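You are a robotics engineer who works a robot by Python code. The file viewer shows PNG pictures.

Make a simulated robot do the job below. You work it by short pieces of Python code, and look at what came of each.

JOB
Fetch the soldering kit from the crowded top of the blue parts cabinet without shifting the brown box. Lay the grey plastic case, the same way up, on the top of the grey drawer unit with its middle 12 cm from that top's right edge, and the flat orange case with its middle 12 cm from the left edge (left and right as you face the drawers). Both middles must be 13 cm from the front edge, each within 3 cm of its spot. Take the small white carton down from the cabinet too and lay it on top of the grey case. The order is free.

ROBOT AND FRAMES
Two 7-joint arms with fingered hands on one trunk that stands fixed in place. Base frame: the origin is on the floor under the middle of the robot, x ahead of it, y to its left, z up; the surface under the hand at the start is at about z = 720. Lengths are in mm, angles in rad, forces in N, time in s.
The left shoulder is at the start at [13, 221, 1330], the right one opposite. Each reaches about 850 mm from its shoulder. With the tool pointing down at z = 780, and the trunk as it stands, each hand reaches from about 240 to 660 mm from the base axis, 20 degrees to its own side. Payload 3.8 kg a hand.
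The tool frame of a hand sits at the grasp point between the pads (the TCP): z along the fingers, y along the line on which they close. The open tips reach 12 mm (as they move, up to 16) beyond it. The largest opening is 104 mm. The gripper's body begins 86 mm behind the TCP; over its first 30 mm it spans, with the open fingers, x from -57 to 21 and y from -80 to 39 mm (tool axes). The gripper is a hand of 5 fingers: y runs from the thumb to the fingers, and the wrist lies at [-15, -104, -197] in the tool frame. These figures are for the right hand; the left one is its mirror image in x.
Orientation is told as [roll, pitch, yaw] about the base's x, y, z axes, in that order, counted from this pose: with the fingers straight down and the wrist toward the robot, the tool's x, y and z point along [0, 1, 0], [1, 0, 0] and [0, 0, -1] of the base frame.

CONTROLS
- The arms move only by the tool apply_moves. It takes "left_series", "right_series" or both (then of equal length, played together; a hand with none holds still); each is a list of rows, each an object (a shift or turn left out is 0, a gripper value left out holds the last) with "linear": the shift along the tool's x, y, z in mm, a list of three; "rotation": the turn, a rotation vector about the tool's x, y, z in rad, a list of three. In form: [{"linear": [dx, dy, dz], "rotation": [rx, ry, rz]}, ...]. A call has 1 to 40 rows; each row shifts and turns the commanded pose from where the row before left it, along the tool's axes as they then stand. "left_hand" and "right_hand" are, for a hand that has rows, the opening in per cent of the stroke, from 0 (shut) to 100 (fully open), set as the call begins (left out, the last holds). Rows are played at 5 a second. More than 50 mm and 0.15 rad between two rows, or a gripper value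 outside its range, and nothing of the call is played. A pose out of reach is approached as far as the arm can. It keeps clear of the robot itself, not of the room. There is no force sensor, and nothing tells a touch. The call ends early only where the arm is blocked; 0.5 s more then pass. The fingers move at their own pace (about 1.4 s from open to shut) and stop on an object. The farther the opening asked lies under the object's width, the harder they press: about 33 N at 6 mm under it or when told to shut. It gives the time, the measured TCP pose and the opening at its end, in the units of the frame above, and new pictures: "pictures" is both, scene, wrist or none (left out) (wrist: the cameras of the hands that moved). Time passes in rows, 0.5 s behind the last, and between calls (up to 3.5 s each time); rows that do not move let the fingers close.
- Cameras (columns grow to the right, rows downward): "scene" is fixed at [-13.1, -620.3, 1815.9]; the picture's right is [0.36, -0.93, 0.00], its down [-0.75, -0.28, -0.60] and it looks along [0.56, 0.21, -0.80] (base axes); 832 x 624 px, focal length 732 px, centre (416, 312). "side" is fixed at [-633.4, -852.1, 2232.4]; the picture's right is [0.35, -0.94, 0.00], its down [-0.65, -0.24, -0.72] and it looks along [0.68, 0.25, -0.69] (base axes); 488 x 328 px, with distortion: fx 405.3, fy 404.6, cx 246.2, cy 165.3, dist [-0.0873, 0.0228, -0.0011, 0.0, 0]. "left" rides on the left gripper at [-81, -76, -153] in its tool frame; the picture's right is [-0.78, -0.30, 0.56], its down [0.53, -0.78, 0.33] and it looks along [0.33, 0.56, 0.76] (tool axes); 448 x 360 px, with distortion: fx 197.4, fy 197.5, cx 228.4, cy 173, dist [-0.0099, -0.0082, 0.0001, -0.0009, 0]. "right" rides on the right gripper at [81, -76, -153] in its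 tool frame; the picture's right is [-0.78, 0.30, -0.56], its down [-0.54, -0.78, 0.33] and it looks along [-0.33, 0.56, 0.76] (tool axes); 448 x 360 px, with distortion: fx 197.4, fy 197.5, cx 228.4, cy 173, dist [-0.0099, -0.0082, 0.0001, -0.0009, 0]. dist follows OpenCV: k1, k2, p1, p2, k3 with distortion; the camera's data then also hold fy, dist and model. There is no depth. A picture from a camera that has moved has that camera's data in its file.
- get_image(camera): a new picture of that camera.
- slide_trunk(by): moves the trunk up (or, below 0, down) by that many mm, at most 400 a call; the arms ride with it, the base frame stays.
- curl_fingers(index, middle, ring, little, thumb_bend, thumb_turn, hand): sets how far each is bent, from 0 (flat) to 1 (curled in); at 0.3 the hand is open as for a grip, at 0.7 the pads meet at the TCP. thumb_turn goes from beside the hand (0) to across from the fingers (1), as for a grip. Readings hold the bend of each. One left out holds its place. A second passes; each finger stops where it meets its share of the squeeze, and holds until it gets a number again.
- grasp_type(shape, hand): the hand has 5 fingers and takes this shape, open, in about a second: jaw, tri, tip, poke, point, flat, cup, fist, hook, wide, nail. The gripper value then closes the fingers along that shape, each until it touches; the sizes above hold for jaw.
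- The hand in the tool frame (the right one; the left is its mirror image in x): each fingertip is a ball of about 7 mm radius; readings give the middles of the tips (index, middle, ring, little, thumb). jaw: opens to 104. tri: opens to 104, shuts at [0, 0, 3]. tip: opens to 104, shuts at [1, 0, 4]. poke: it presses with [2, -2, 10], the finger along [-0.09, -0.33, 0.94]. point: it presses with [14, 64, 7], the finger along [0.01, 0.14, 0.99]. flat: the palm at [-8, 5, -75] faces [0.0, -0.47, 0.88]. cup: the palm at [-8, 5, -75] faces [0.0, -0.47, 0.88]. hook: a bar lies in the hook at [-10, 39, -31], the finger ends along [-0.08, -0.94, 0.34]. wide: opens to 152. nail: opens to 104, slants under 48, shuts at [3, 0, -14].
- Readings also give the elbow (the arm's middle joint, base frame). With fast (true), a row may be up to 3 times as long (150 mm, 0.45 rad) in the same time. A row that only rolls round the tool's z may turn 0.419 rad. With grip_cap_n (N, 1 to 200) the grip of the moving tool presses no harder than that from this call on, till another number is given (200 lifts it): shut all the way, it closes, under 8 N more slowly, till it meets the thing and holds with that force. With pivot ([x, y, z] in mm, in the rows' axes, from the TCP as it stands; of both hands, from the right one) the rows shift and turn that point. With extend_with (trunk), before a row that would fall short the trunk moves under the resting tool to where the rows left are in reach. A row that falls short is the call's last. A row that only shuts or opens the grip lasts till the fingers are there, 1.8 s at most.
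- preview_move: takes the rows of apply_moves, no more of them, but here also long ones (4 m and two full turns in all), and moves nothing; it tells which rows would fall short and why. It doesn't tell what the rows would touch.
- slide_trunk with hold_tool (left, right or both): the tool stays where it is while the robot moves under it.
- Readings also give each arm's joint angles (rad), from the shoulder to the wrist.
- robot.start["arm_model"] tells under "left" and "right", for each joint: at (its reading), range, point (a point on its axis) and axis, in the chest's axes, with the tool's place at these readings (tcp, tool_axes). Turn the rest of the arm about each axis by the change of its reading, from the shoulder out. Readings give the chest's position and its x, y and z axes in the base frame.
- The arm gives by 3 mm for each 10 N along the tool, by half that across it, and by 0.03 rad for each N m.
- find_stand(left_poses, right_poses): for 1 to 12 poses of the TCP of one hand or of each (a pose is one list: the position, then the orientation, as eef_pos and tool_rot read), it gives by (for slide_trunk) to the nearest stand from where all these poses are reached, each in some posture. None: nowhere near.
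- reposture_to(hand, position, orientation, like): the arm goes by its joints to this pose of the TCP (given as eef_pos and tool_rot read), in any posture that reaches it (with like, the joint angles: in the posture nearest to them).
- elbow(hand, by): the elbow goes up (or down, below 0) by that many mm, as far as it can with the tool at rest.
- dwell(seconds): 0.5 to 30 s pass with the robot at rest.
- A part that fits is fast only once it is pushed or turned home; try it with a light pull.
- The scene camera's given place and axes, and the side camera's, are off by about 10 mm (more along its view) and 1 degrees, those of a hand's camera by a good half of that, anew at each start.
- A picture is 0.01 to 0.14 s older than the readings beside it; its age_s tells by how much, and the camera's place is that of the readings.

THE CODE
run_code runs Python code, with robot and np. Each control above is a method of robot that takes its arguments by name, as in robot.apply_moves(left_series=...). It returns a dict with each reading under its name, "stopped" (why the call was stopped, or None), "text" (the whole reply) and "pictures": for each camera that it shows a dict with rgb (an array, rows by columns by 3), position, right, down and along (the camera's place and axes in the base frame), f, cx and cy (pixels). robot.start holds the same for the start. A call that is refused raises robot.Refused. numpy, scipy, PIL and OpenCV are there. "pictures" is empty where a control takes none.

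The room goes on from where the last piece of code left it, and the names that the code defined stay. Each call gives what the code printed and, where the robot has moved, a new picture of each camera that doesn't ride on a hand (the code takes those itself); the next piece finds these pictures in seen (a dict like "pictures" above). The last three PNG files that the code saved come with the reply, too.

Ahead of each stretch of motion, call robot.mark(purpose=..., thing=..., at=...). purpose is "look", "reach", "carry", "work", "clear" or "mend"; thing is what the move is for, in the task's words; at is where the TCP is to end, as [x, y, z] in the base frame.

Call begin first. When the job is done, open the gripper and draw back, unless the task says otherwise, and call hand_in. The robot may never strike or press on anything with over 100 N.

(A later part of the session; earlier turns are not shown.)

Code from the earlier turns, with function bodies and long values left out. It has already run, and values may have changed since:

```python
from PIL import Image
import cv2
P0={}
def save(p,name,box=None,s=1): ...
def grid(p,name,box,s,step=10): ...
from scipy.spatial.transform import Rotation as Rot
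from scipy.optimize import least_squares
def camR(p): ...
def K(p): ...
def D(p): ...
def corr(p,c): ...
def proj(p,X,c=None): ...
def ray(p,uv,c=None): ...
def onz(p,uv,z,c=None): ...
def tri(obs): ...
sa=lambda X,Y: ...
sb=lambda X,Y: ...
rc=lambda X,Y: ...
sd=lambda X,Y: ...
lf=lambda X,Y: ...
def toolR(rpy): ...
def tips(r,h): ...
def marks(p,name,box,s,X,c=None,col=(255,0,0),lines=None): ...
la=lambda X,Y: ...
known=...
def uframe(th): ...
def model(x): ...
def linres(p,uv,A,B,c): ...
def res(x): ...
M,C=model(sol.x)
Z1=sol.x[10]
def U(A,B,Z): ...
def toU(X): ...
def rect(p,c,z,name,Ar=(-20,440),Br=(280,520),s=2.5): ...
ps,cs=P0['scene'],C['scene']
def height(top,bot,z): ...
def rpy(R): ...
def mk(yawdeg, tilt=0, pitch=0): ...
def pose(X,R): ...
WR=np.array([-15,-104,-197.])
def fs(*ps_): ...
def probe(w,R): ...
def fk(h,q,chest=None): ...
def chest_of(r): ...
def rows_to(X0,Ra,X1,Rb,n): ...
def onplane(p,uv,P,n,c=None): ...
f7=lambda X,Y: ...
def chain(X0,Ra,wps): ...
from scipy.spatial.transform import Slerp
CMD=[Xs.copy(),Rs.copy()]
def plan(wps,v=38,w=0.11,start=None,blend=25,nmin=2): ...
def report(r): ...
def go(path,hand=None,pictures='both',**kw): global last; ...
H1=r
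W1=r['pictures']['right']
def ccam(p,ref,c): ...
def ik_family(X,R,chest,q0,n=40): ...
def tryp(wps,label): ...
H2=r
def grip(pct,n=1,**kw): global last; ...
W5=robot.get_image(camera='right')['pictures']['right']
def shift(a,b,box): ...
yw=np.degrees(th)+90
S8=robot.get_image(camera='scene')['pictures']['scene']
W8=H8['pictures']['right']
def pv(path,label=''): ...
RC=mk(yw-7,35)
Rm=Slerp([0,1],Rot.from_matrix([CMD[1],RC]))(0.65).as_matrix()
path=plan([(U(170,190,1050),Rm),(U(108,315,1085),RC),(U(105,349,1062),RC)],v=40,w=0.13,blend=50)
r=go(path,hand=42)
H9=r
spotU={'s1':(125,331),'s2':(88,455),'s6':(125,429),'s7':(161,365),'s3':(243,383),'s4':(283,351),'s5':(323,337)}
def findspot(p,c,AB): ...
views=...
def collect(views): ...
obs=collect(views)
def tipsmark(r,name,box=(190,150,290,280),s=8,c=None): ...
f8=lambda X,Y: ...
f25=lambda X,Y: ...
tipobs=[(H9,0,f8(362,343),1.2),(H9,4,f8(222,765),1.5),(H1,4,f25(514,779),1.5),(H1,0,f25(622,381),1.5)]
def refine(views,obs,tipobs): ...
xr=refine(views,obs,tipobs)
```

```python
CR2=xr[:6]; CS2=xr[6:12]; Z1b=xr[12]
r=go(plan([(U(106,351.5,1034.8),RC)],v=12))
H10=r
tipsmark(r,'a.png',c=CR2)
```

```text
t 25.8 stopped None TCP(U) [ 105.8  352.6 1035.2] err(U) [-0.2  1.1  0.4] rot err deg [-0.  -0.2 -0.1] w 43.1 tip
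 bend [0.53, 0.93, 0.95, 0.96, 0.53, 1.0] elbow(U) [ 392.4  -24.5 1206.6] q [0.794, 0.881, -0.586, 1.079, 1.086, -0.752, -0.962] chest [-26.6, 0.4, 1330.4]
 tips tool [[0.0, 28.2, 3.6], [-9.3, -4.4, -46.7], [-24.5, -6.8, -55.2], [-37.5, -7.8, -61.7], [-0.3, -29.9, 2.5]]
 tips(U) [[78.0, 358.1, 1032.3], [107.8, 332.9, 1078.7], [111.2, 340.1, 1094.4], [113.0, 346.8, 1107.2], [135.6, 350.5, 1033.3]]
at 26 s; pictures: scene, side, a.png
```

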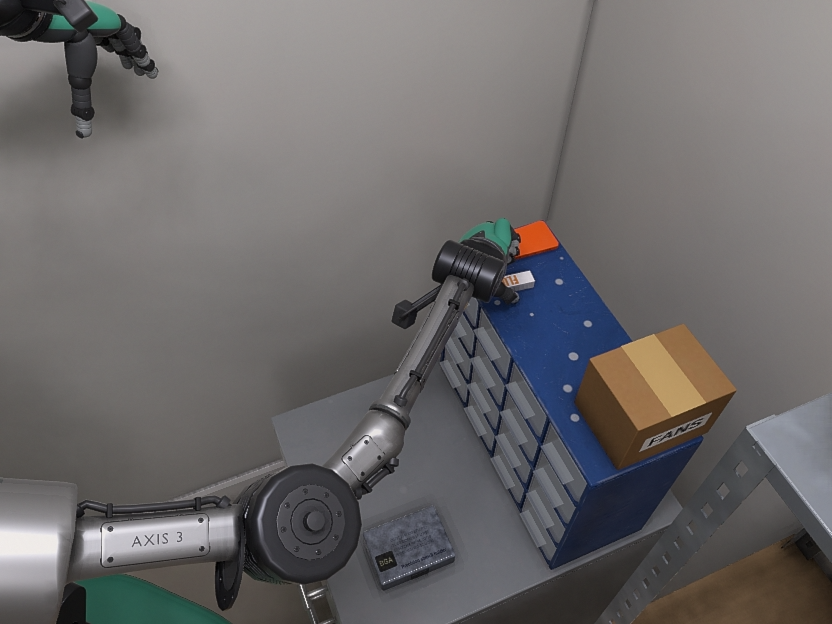

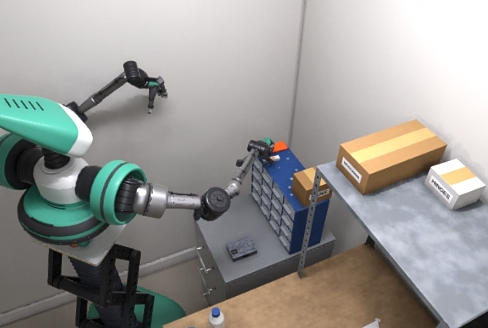

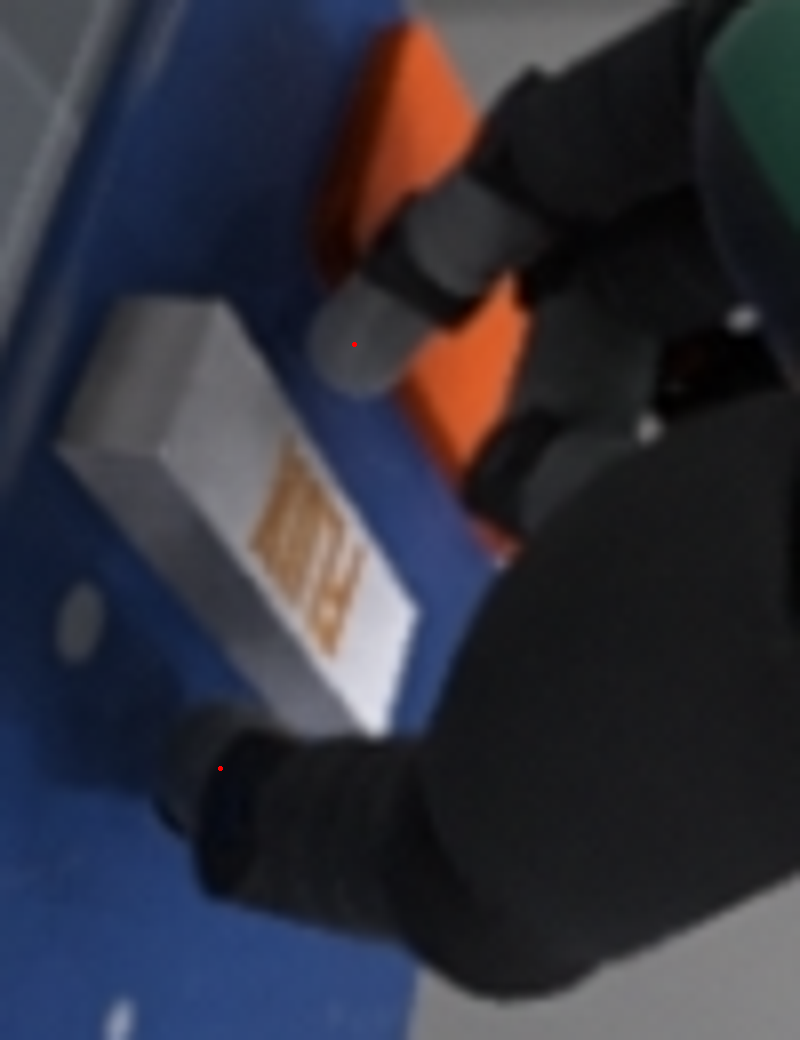

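```python
r=go([(U(106,351.5,1033.3),RC)]*5,hand=8,grip_cap_n=9)
H11=r
tipsmark(r,'a.png',c=CR2)
print(r['right_gripper_width'])
```

```text
t 27.2 stopped None TCP(U) [ 105.2  352.  1032.1] err(U) [-0.8  0.5 -1.2] rot err deg [-0.  -0.2 -0.1] w 16.6 tip
 bend [0.65, 0.97, 0.99, 1.0, 0.62, 1.0] elbow(U) [ 395.4  -21.5 1207.5] q [0.794, 0.88, -0.586, 1.075, 1.086, -0.75, -0.965] chest [-26.5, 0.4, 1330.4]
 tips tool [[0.7, 11.6, 4.0], [-9.0, -3.2, -52.6], [-24.3, -6.4, -60.7], [-36.3, -7.5, -66.8], [-0.4, -16.5, 2.5]]
 tips(U) [[93.9, 355.1, 1028.4], [105.6, 328.9, 1080.3], [109.8, 336.3, 1095.7], [111.7, 342.4, 1107.6], [121.8, 351.7, 1030.3]]
16.6
at 27 s; pictures: scene, side, a.png
```

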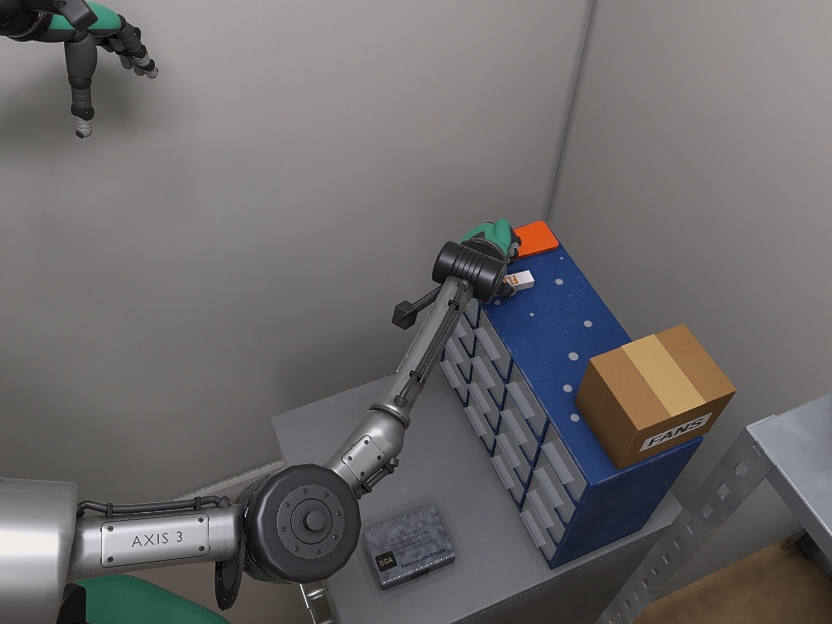

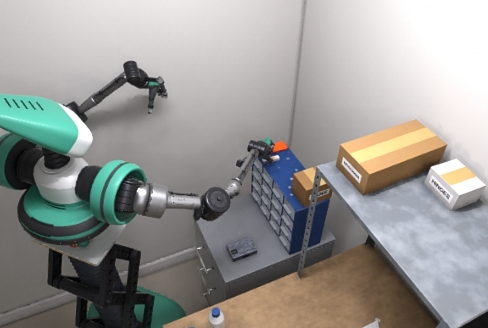

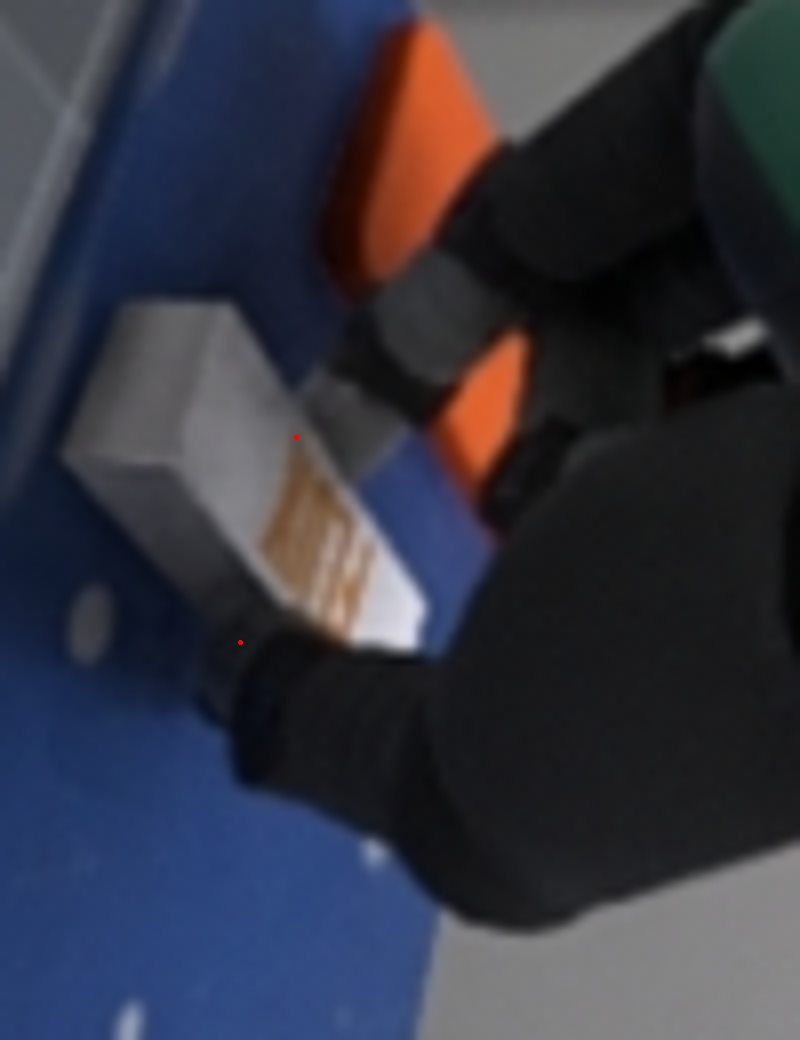

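```python
robot.mark(purpose='carry',thing='small white carton',at=U(297,122,762).tolist())
r=go(plan([(U(107,346,1060),RC)],v=12))
H12=r
tipsmark(r,'a.png',c=CR2)
grid(r['pictures']['scene'],'b.png',(430,170,630,350),5.5)
```

```text
t 28.5 stopped None TCP(U) [ 107.1  345.5 1061.2] err(U) [ 0.1 -0.5  1.2] rot err deg [-0.  -0.2 -0.1] w 16.6 tip
 bend [0.65, 1.0, 1.0, 1.0, 0.62, 1.0] elbow(U) [ 409.2  -22.  1214.7] q [0.794, 0.927, -0.574, 1.164, 1.072, -0.806, -0.904] chest [-26.4, 0.4, 1330.4]
 tips tool [[0.7, 11.6, 4.0], [-8.4, -1.8, -58.5], [-24.6, -4.8, -66.5], [-37.5, -5.4, -70.4], [-0.4, -16.5, 2.5]]
 tips(U) [[95.8, 348.7, 1057.5], [105.7, 318.7, 1113.9], [109.7, 326.9, 1129.7], [111.4, 335.1, 1140.3], [123.7, 345.3, 1059.4]]
at 29 s; pictures: scene, side, a.png, b.png
```

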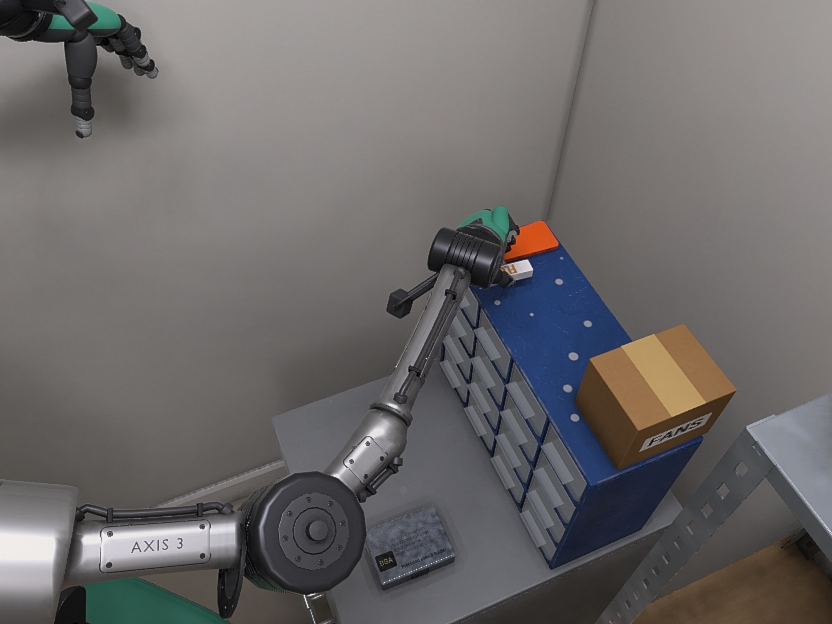

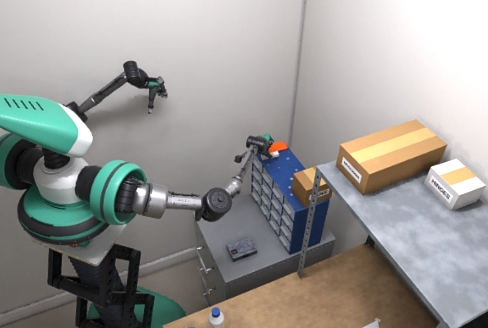

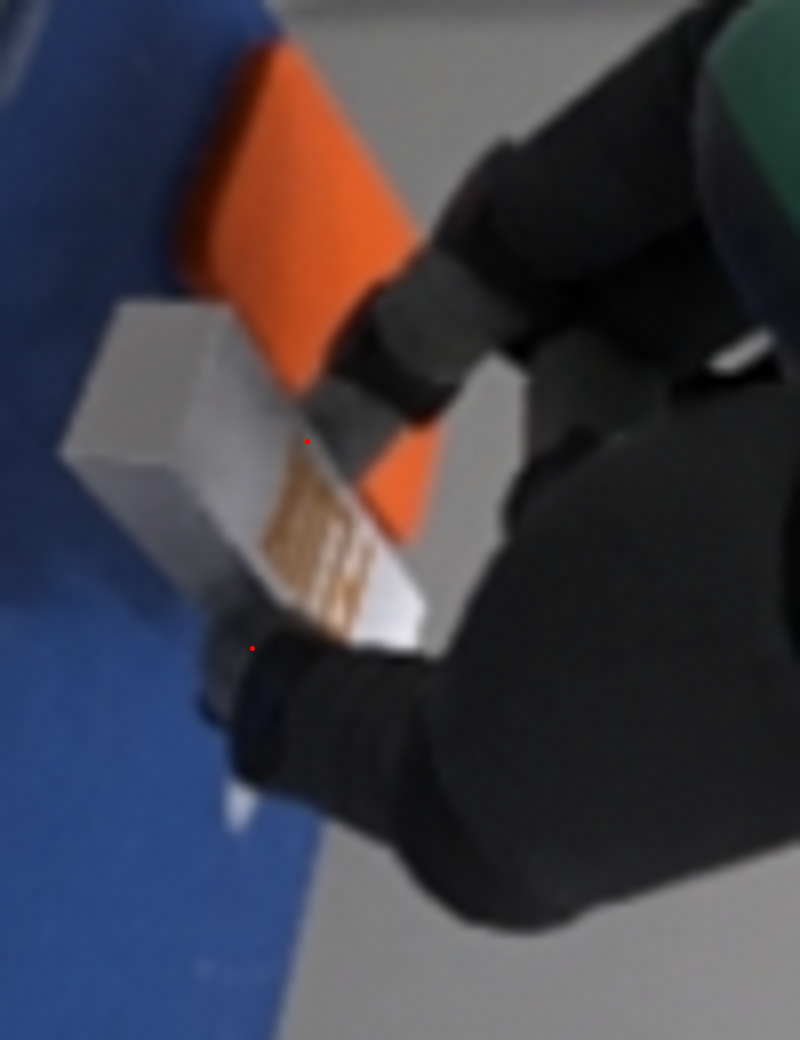

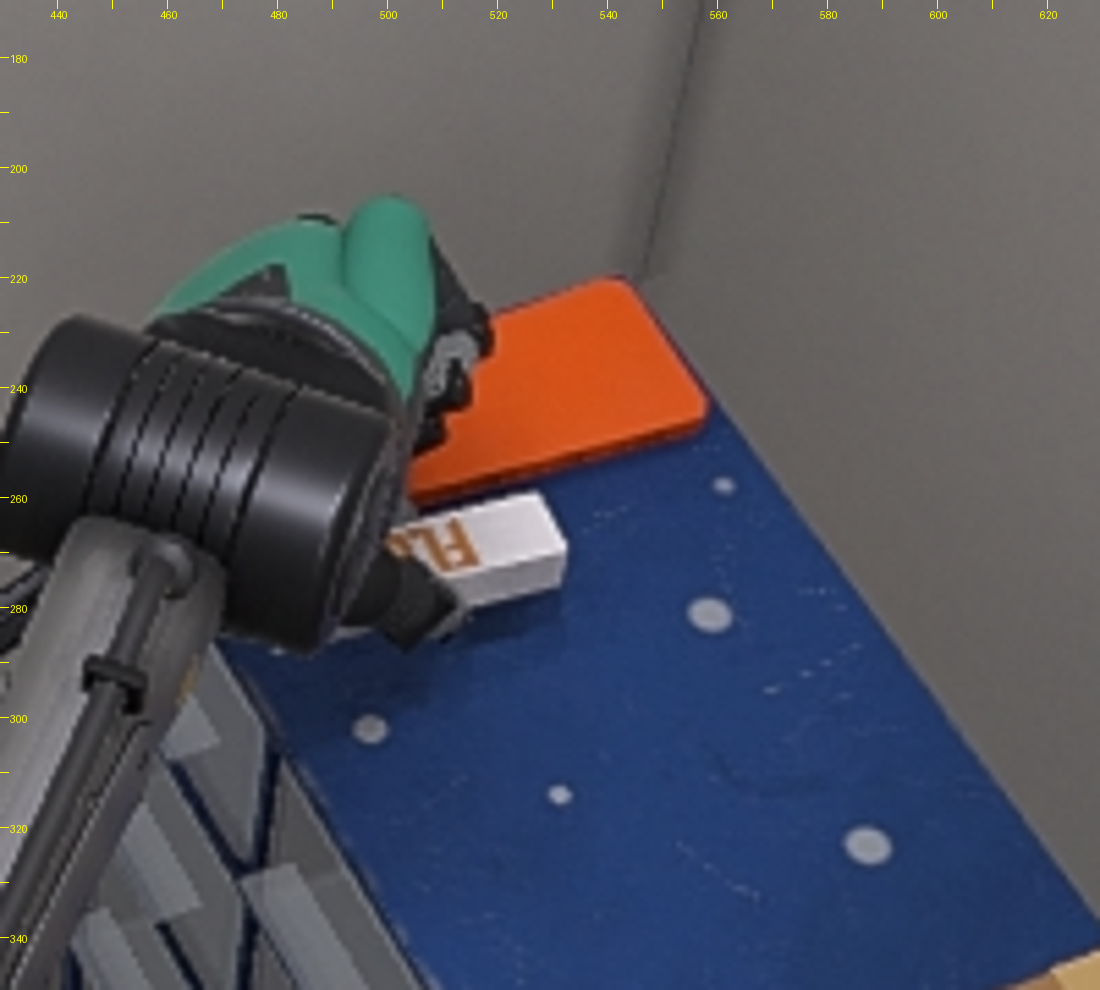

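```python
RD=mk(yw,35)
path=plan([(U(135,260,1062),RC),(U(230,185,980),RD),(U(296,124,830),RD),(U(296,123,773),RD)],v=33,blend=40); print(len(path))
r=go(path)
H13=r
save(r['pictures']['right'],'a.png',s=2.5)
grid(r['pictures']['scene'],'b.png',(300,440,500,610),5.5)
```

```text
17
t 32.3 stopped None TCP(U) [294.6 122.2 773.2] err(U) [-1.4 -0.8  0.2] rot err deg [0.2 0.2 0.3] w 15.8 tip
 bend [0.65, 1.0, 1.0, 1.0, 0.63, 1.0] elbow(U) [ 513.6  -53.2 1240.1] q [0.63, 1.314, -1.777, 1.489, -1.41, -0.438, 2.021] chest [-26.7, 0.4, 1330.0]
 tips tool [[0.5, 13.5, 4.7], [-8.4, -1.8, -58.5], [-24.6, -4.8, -66.5], [-37.5, -5.4, -70.4], [0.9, -17.5, 2.3]]
 tips(U) [[281.1, 124.4, 769.1], [296.5, 95.7, 826.0], [299.5, 104.5, 841.9], [300.0, 112.9, 852.4], [312.1, 122.8, 770.8]]
at 32 s; pictures: scene, side, a.png, b.png
```

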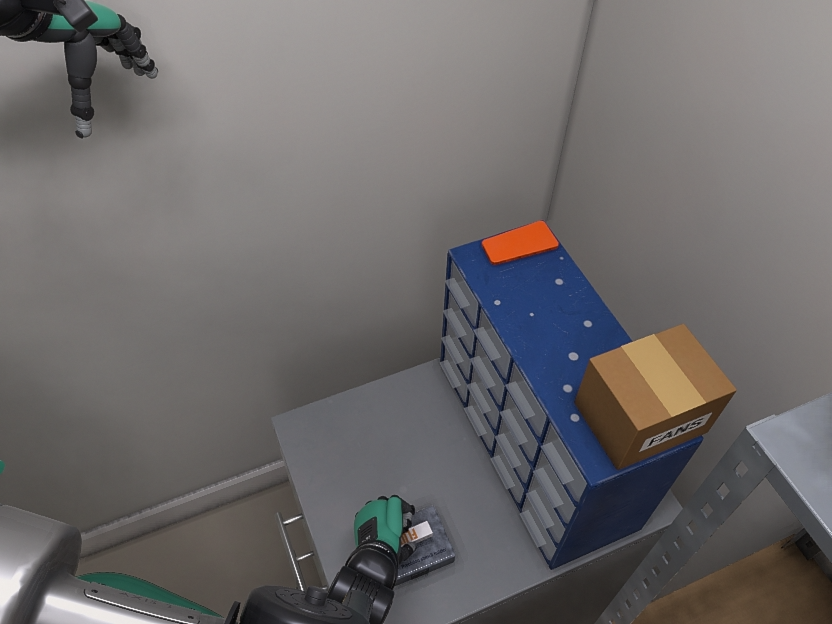

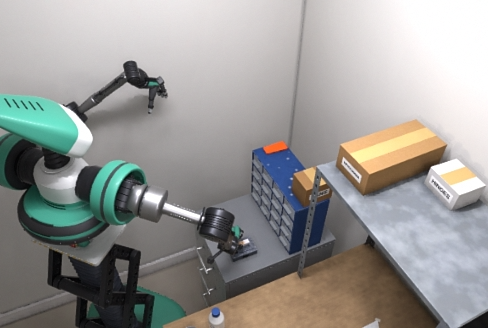

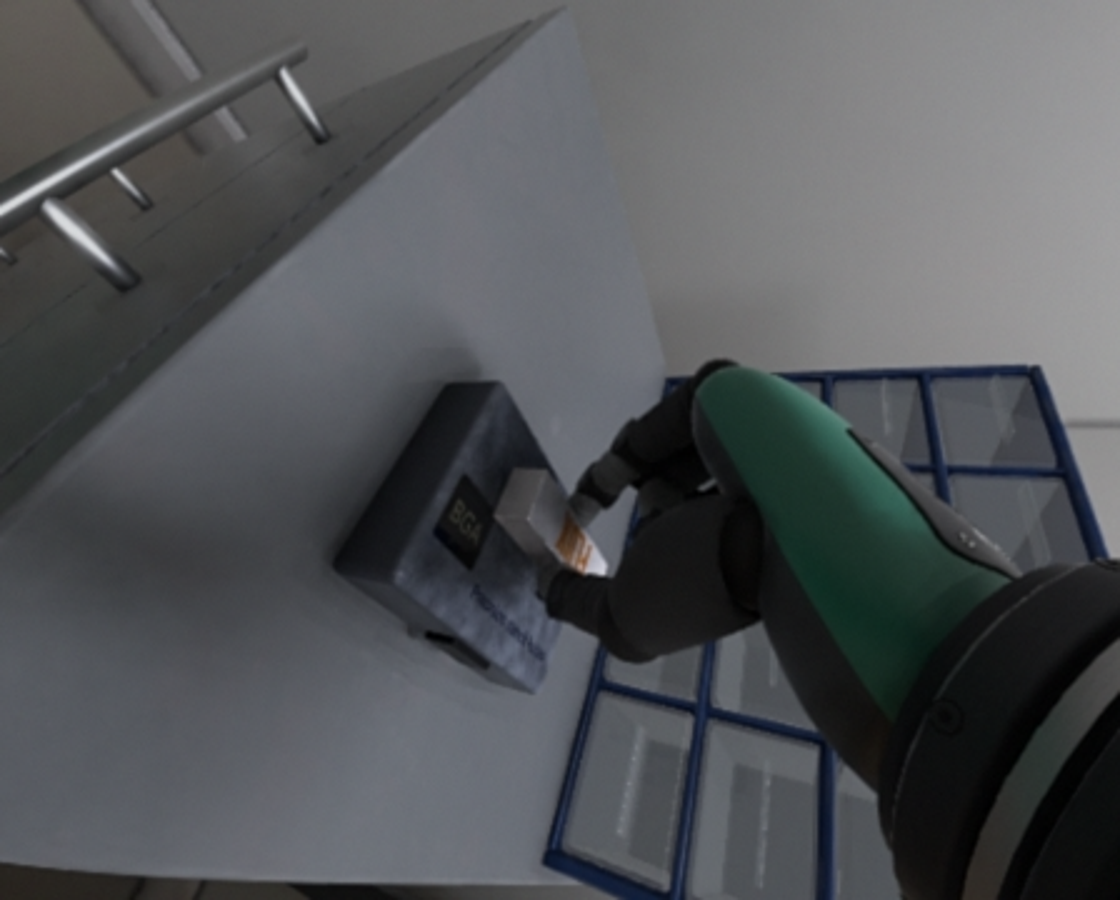

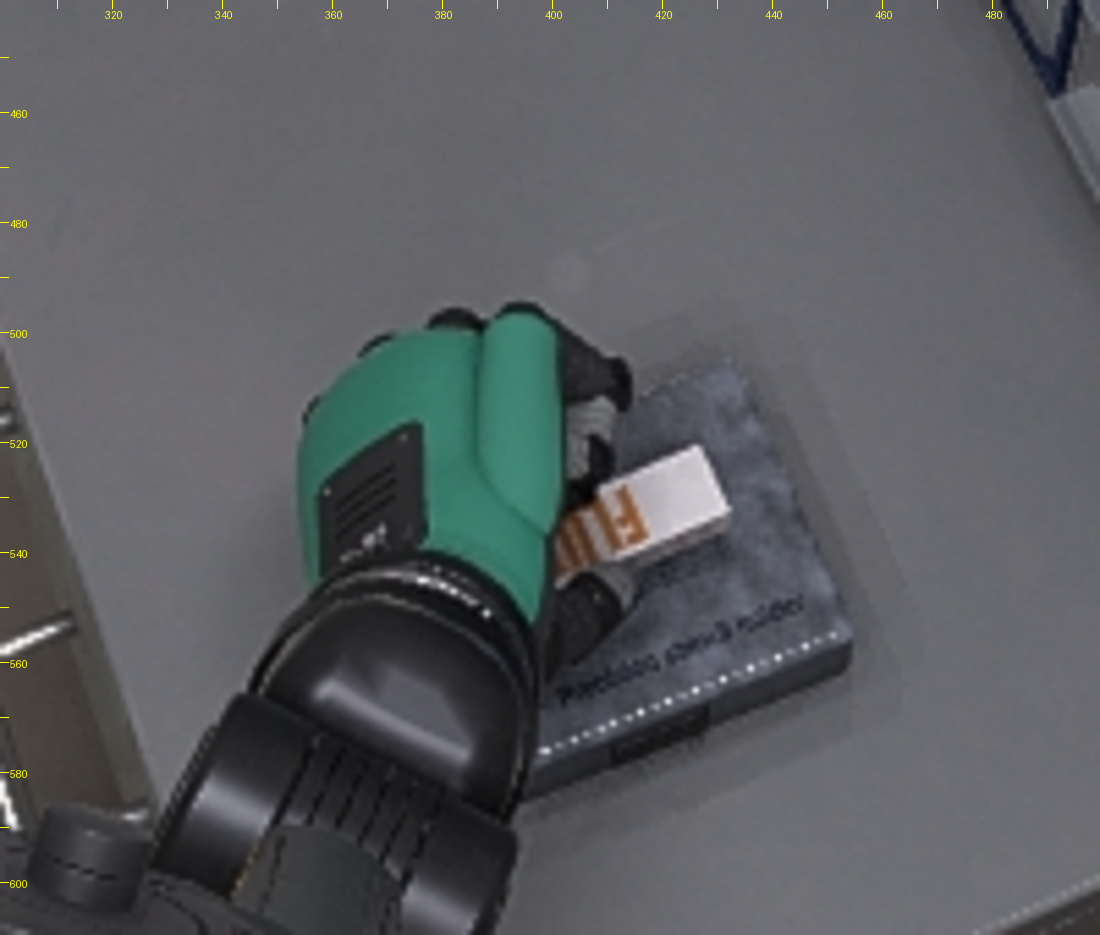

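```python
W13=H13['pictures']['right']
zs=[]
for a,b in [((492,668),(493,513)),((531,686),(471,570)),((511,749),(434,533)),((471,730),(466,475))]:
    X=tri([(W8,f25(*a),CR2),(W13,f25(*b),CR2)]); zs.append(X[2]); print(toU(X))
zt=float(np.mean(zs)); print(zt)
assert 746<zt<754
r=go(plan([(U(297.5,123.5,zt+10),RD)],v=6))
H14=r
tipsmark(r,'a.png',(160,150,290,290),7,c=CR2)
```

```text
[298.9  99.5 749. ]
[321.7  99.6 749.9]
[321.3  72.6 750.7]
[298.8  73.4 751.4]
750.2616382849178
t 33.5 stopped None TCP(U) [297.3 123.4 762.9] err(U) [-0.2 -0.1  2.6] rot err deg [-0.  -0.   0.2] w 15.8 tip
 bend [0.65, 1.0, 1.0, 1.0, 0.63, 1.0] elbow(U) [ 506.3  -53.7 1237.4] q [0.616, 1.283, -1.78, 1.44, -1.447, -0.454, 2.065] chest [-27.7, -0.0, 1330.7]
 tips tool [[0.5, 13.5, 4.7], [-8.4, -1.8, -58.5], [-24.6, -4.8, -66.5], [-37.5, -5.4, -70.4], [0.2, -16.4, 2.9]]
 tips(U) [[283.8, 125.6, 758.8], [299.2, 96.7, 815.6], [302.2, 105.4, 831.5], [302.8, 113.7, 842.1], [313.7, 124.9, 760.4]]
at 33 s; pictures: scene, side, a.png
```

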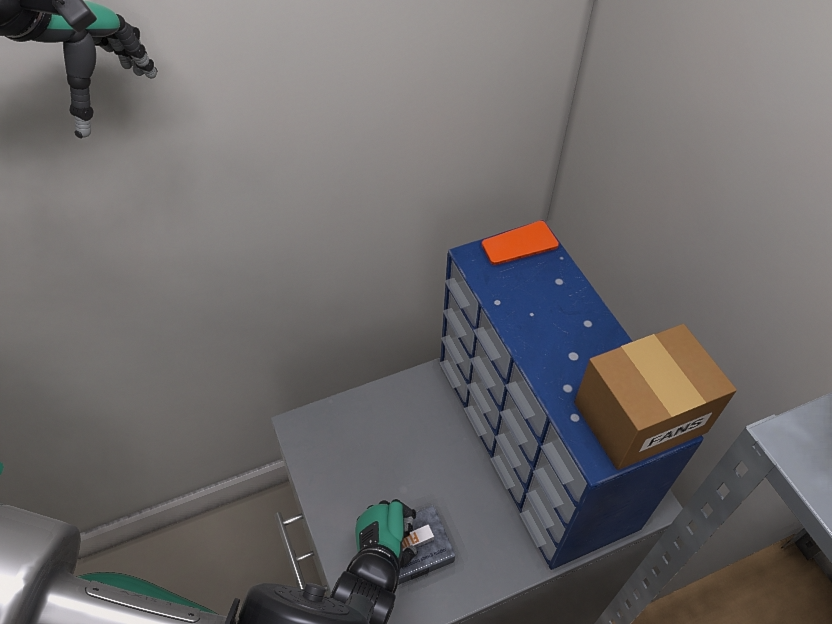

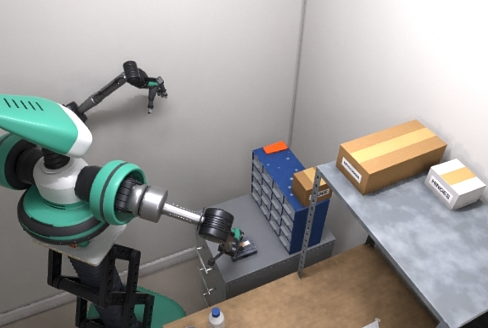

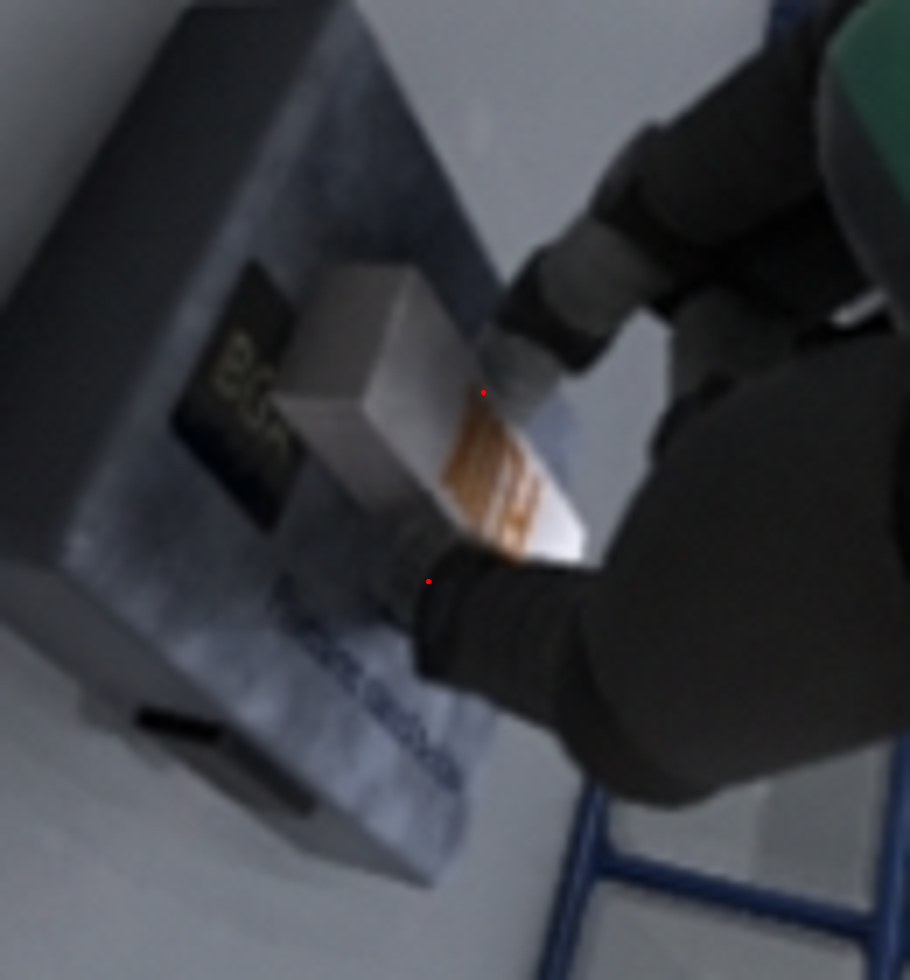

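```python
robot.mark(purpose='clear',thing='small white carton',at=U(285,130,830).tolist())
r=go([(U(297.5,123.5,zt+12),RD)]*3,hand=45)
r=go(plan([(U(297,120,800),RD),(U(280,130,835),RD)],v=25,blend=15))
H15=r
def ba_views(z,Ar=(0,90),Br=(335,480),s=4.5):
    ims=[rect(p,c,z,None,Ar,Br,s) for p,c in [(r['pictures']['scene'],CS2),(W1,CR2),(H2['pictures']['right'],CR2),(H9['pictures']['right'],CR2)]]
    return Image.fromarray(np.hstack([np.array(i) for i in ims]))
ba_views(Z1b+7).save('a.png'); ba_views(Z1b).save('b.png')
grid(r['pictures']['scene'],'c.png',(300,440,500,610),5.5)
```

```text
t 34.5 stopped None TCP(U) [298.2 121.4 763.2] err(U) [ 0.7 -2.1  0.9] rot err deg [0.2 0.3 0.2] w 37.9 tip
 bend [0.55, 0.99, 1.0, 1.0, 0.55, 1.0] elbow(U) [ 506.1  -52.7 1235.7] q [0.616, 1.288, -1.78, 1.447, -1.445, -0.452, 2.063] chest [-27.5, -0.7, 1330.2]
 tips tool [[0.6, 26.0, 3.7], [-7.7, -2.7, -55.7], [-25.2, -6.1, -63.1], [-36.7, -6.4, -67.6], [0.0, -27.9, 3.0]]
 tips(U) [[272.2, 122.9, 759.8], [300.9, 96.1, 813.4], [304.2, 106.3, 829.4], [304.5, 113.2, 839.7], [326.1, 123.2, 760.8]]
t 36.3 stopped None TCP(U) [280.  129.9 836.9] err(U) [-0.  -0.1  1.9] rot err deg [0.2 0.3 0.2] w 47.0 tip
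 bend [0.52, 0.93, 0.95, 0.96, 0.51, 1.0] elbow(U) [ 535.3  -59.5 1284.8] q [0.693, 1.478, -1.7, 1.703, -1.208, -0.318, 1.789] chest [-27.5, -0.7, 1330.2]
 tips tool [[-0.5, 28.9, 3.4], [-9.5, -3.9, -47.9], [-25.1, -7.0, -54.8], [-36.9, -8.4, -62.1], [1.0, -32.4, 3.7]]
 tips(U) [[251.1, 132.2, 834.3], [283.9, 110.5, 881.7], [286.9, 119.4, 896.3], [288.2, 125.0, 909.0], [312.4, 131.3, 833.4]]
at 36 s; pictures: scene, side, a.png, b.png, c.png
```

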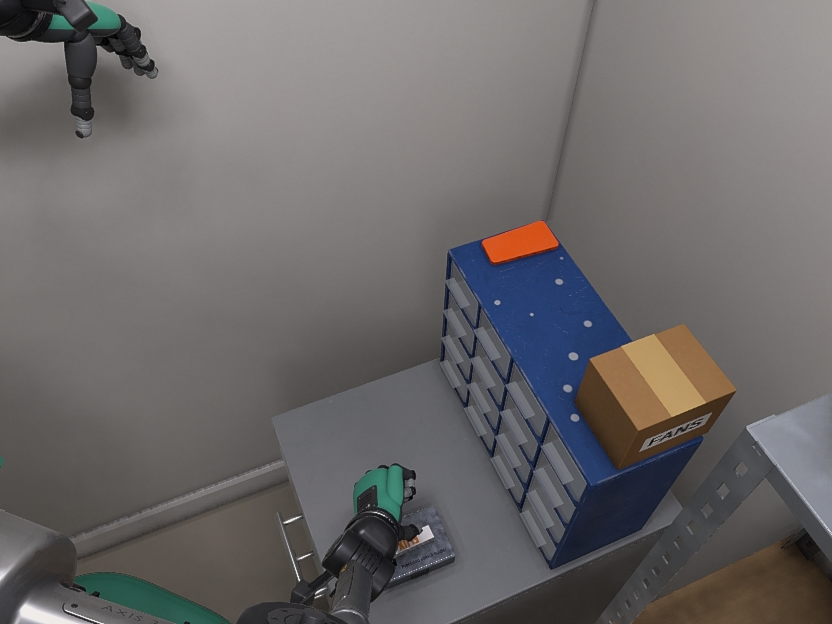

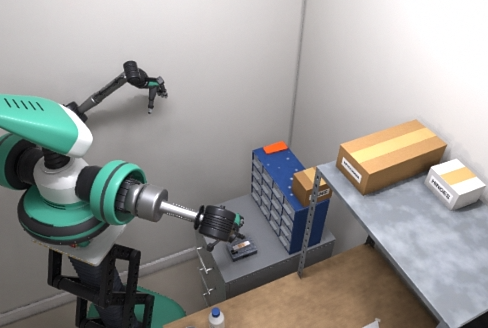

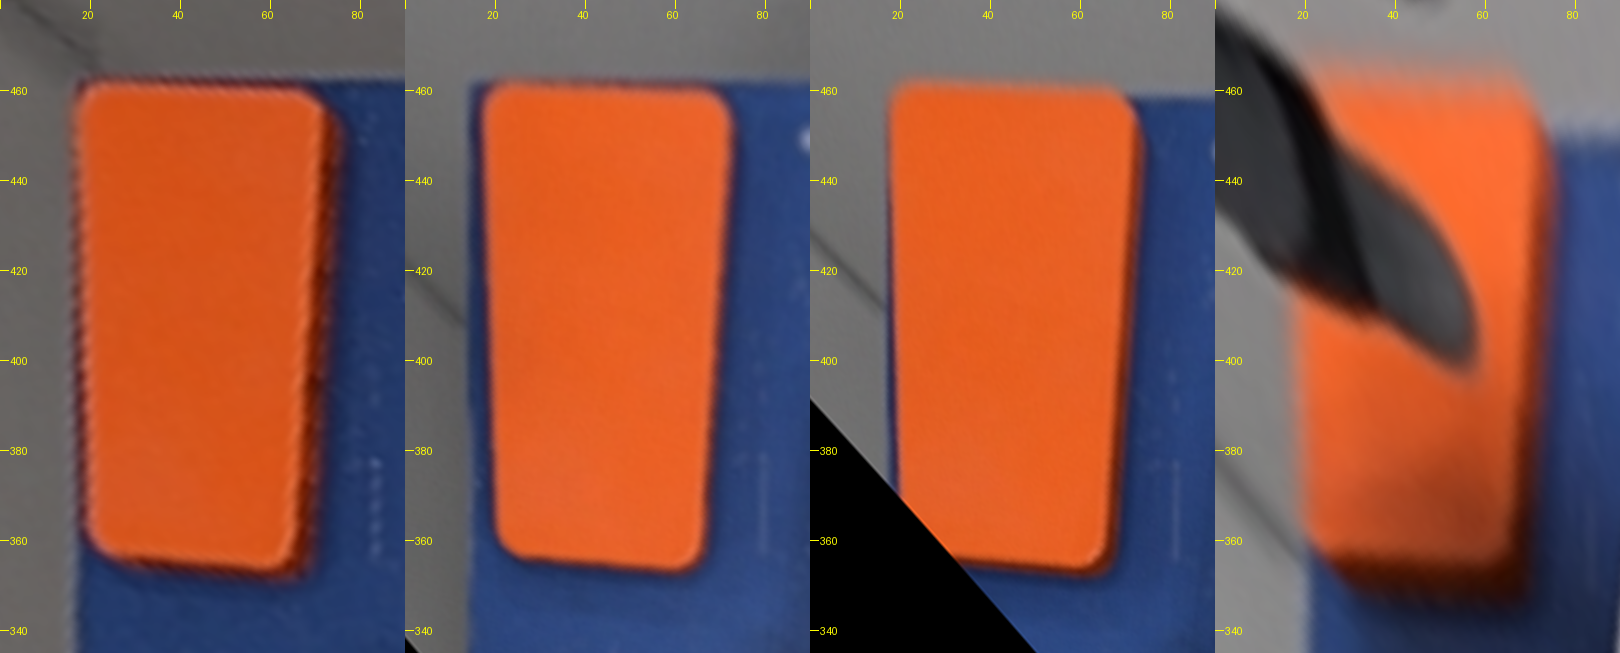

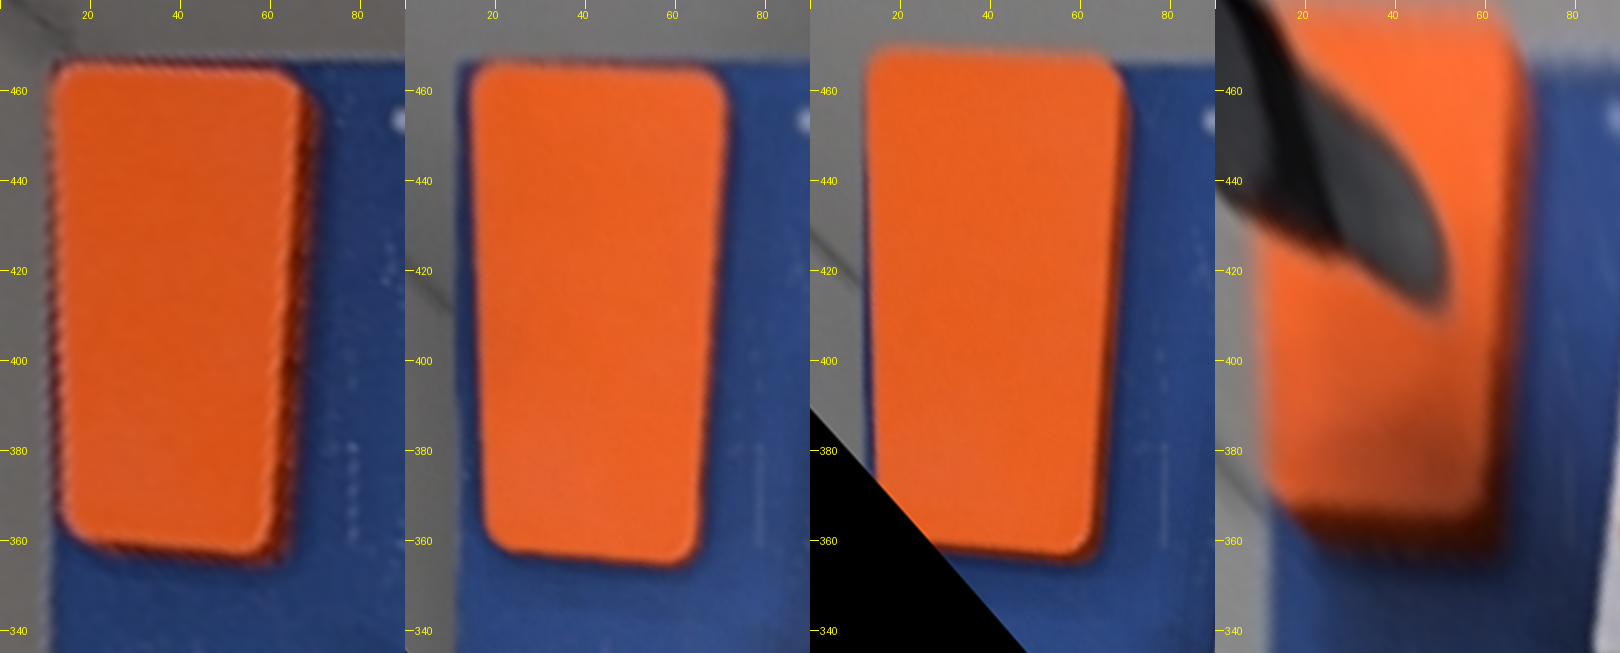

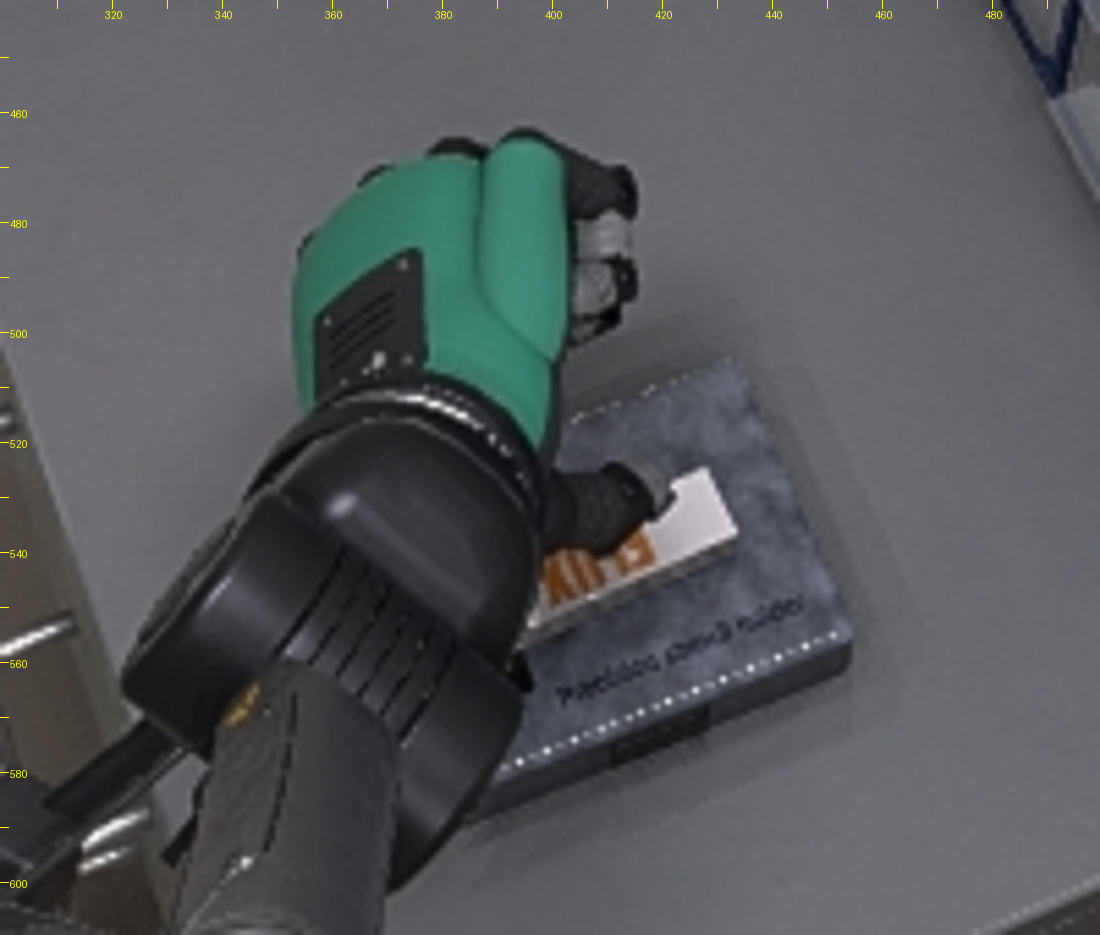

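```python
for tilt in [50,53,56]:
    RO=mk(yw-1,tilt); Rm=Slerp([0,1],Rot.from_matrix([CMD[1],RO]))(0.7).as_matrix()
    GO=U(44.2,406.5,1030.5)
    p=plan([(U(160,215,1030),Rm),(U(55,340,1072),RO),(U(44,403,1052),RO),(GO,RO)],v=45,w=0.14,blend=40)
    p2=plan([(U(46,398,1060),RO),(U(90,220,1060),RO),(U(120,128,900),RO),(U(120,125,731),RO)],v=45,start=p[-1],blend=40)
    pv(p+p2,(tilt,round(np.linalg.norm(GO+RO@WR-[13,-221,1330]))))
    print(toU(GO+RO@np.array([81,-76,-153])),toU(U(120,125,731)+RO@np.array([81,-76,-153])))
```

```text
(50, 610) 30 every row is in reach
[ 117.2  235.9 1066.8] [193.  -45.6 767.3]
(53, 606) 30 every row is in reach
[ 117.2  234.3 1057.9] [193.  -47.2 758.4]
(56, 602) 30 every row is in reach
[ 117.2  233.1 1048.9] [193.  -48.4 749.4]
at 36 s; pictures: scene, side
```

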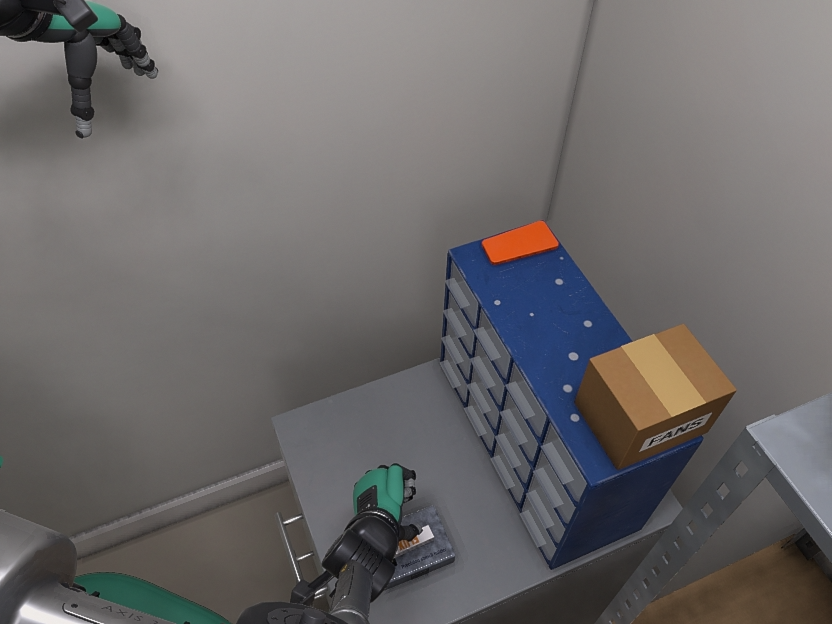

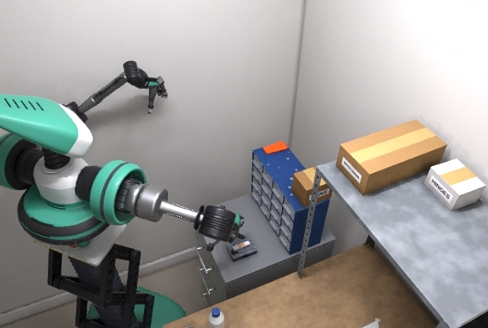

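```python
RO=mk(yw-1,52); Rm=Slerp([0,1],Rot.from_matrix([CMD[1],RO]))(0.7).as_matrix()
GO=U(44.2,406.5,1030.5)
robot.mark(purpose='reach',thing='flat orange case',at=GO.tolist())
path=plan([(U(160,215,1040),Rm),(U(58,335,1078),RO),(U(44,402,1050),RO)],v=36,w=0.12,blend=40); print(len(path))
r=go(path,hand=62)
H16=r
save(r['pictures']['right'],'a.png',s=2.5)
tipsmark(r,'b.png',(170,140,290,290),7,c=CR2)
grid(r['pictures']['scene'],'c.png',(430,170,630,350),5.5)
```

```text
16
t 39.8 stopped None TCP(U) [  44.   401.7 1051.1] err(U) [-0.  -0.3  1.1] rot err deg [0.1 0.1 0.2] w 60.7 tip
 bend [0.45, 0.93, 0.95, 0.96, 0.48, 1.0] elbow(U) [ 338.1   -0.5 1271.2] q [1.326, 0.806, -1.592, 0.766, 1.628, -0.25, -1.166] chest [-27.5, -0.0, 1328.8]
 tips tool [[0.6, 38.5, 4.4], [-9.5, -3.9, -47.9], [-25.1, -7.0, -54.8], [-36.9, -8.4, -62.1], [-1.1, -39.9, 3.3]]
 tips(U) [[5.5, 405.3, 1047.9], [47.4, 369.8, 1088.2], [50.5, 374.0, 1104.7], [51.9, 375.5, 1118.5], [83.9, 404.4, 1050.0]]
at 40 s; pictures: scene, side, a.png, b.png, c.png
```

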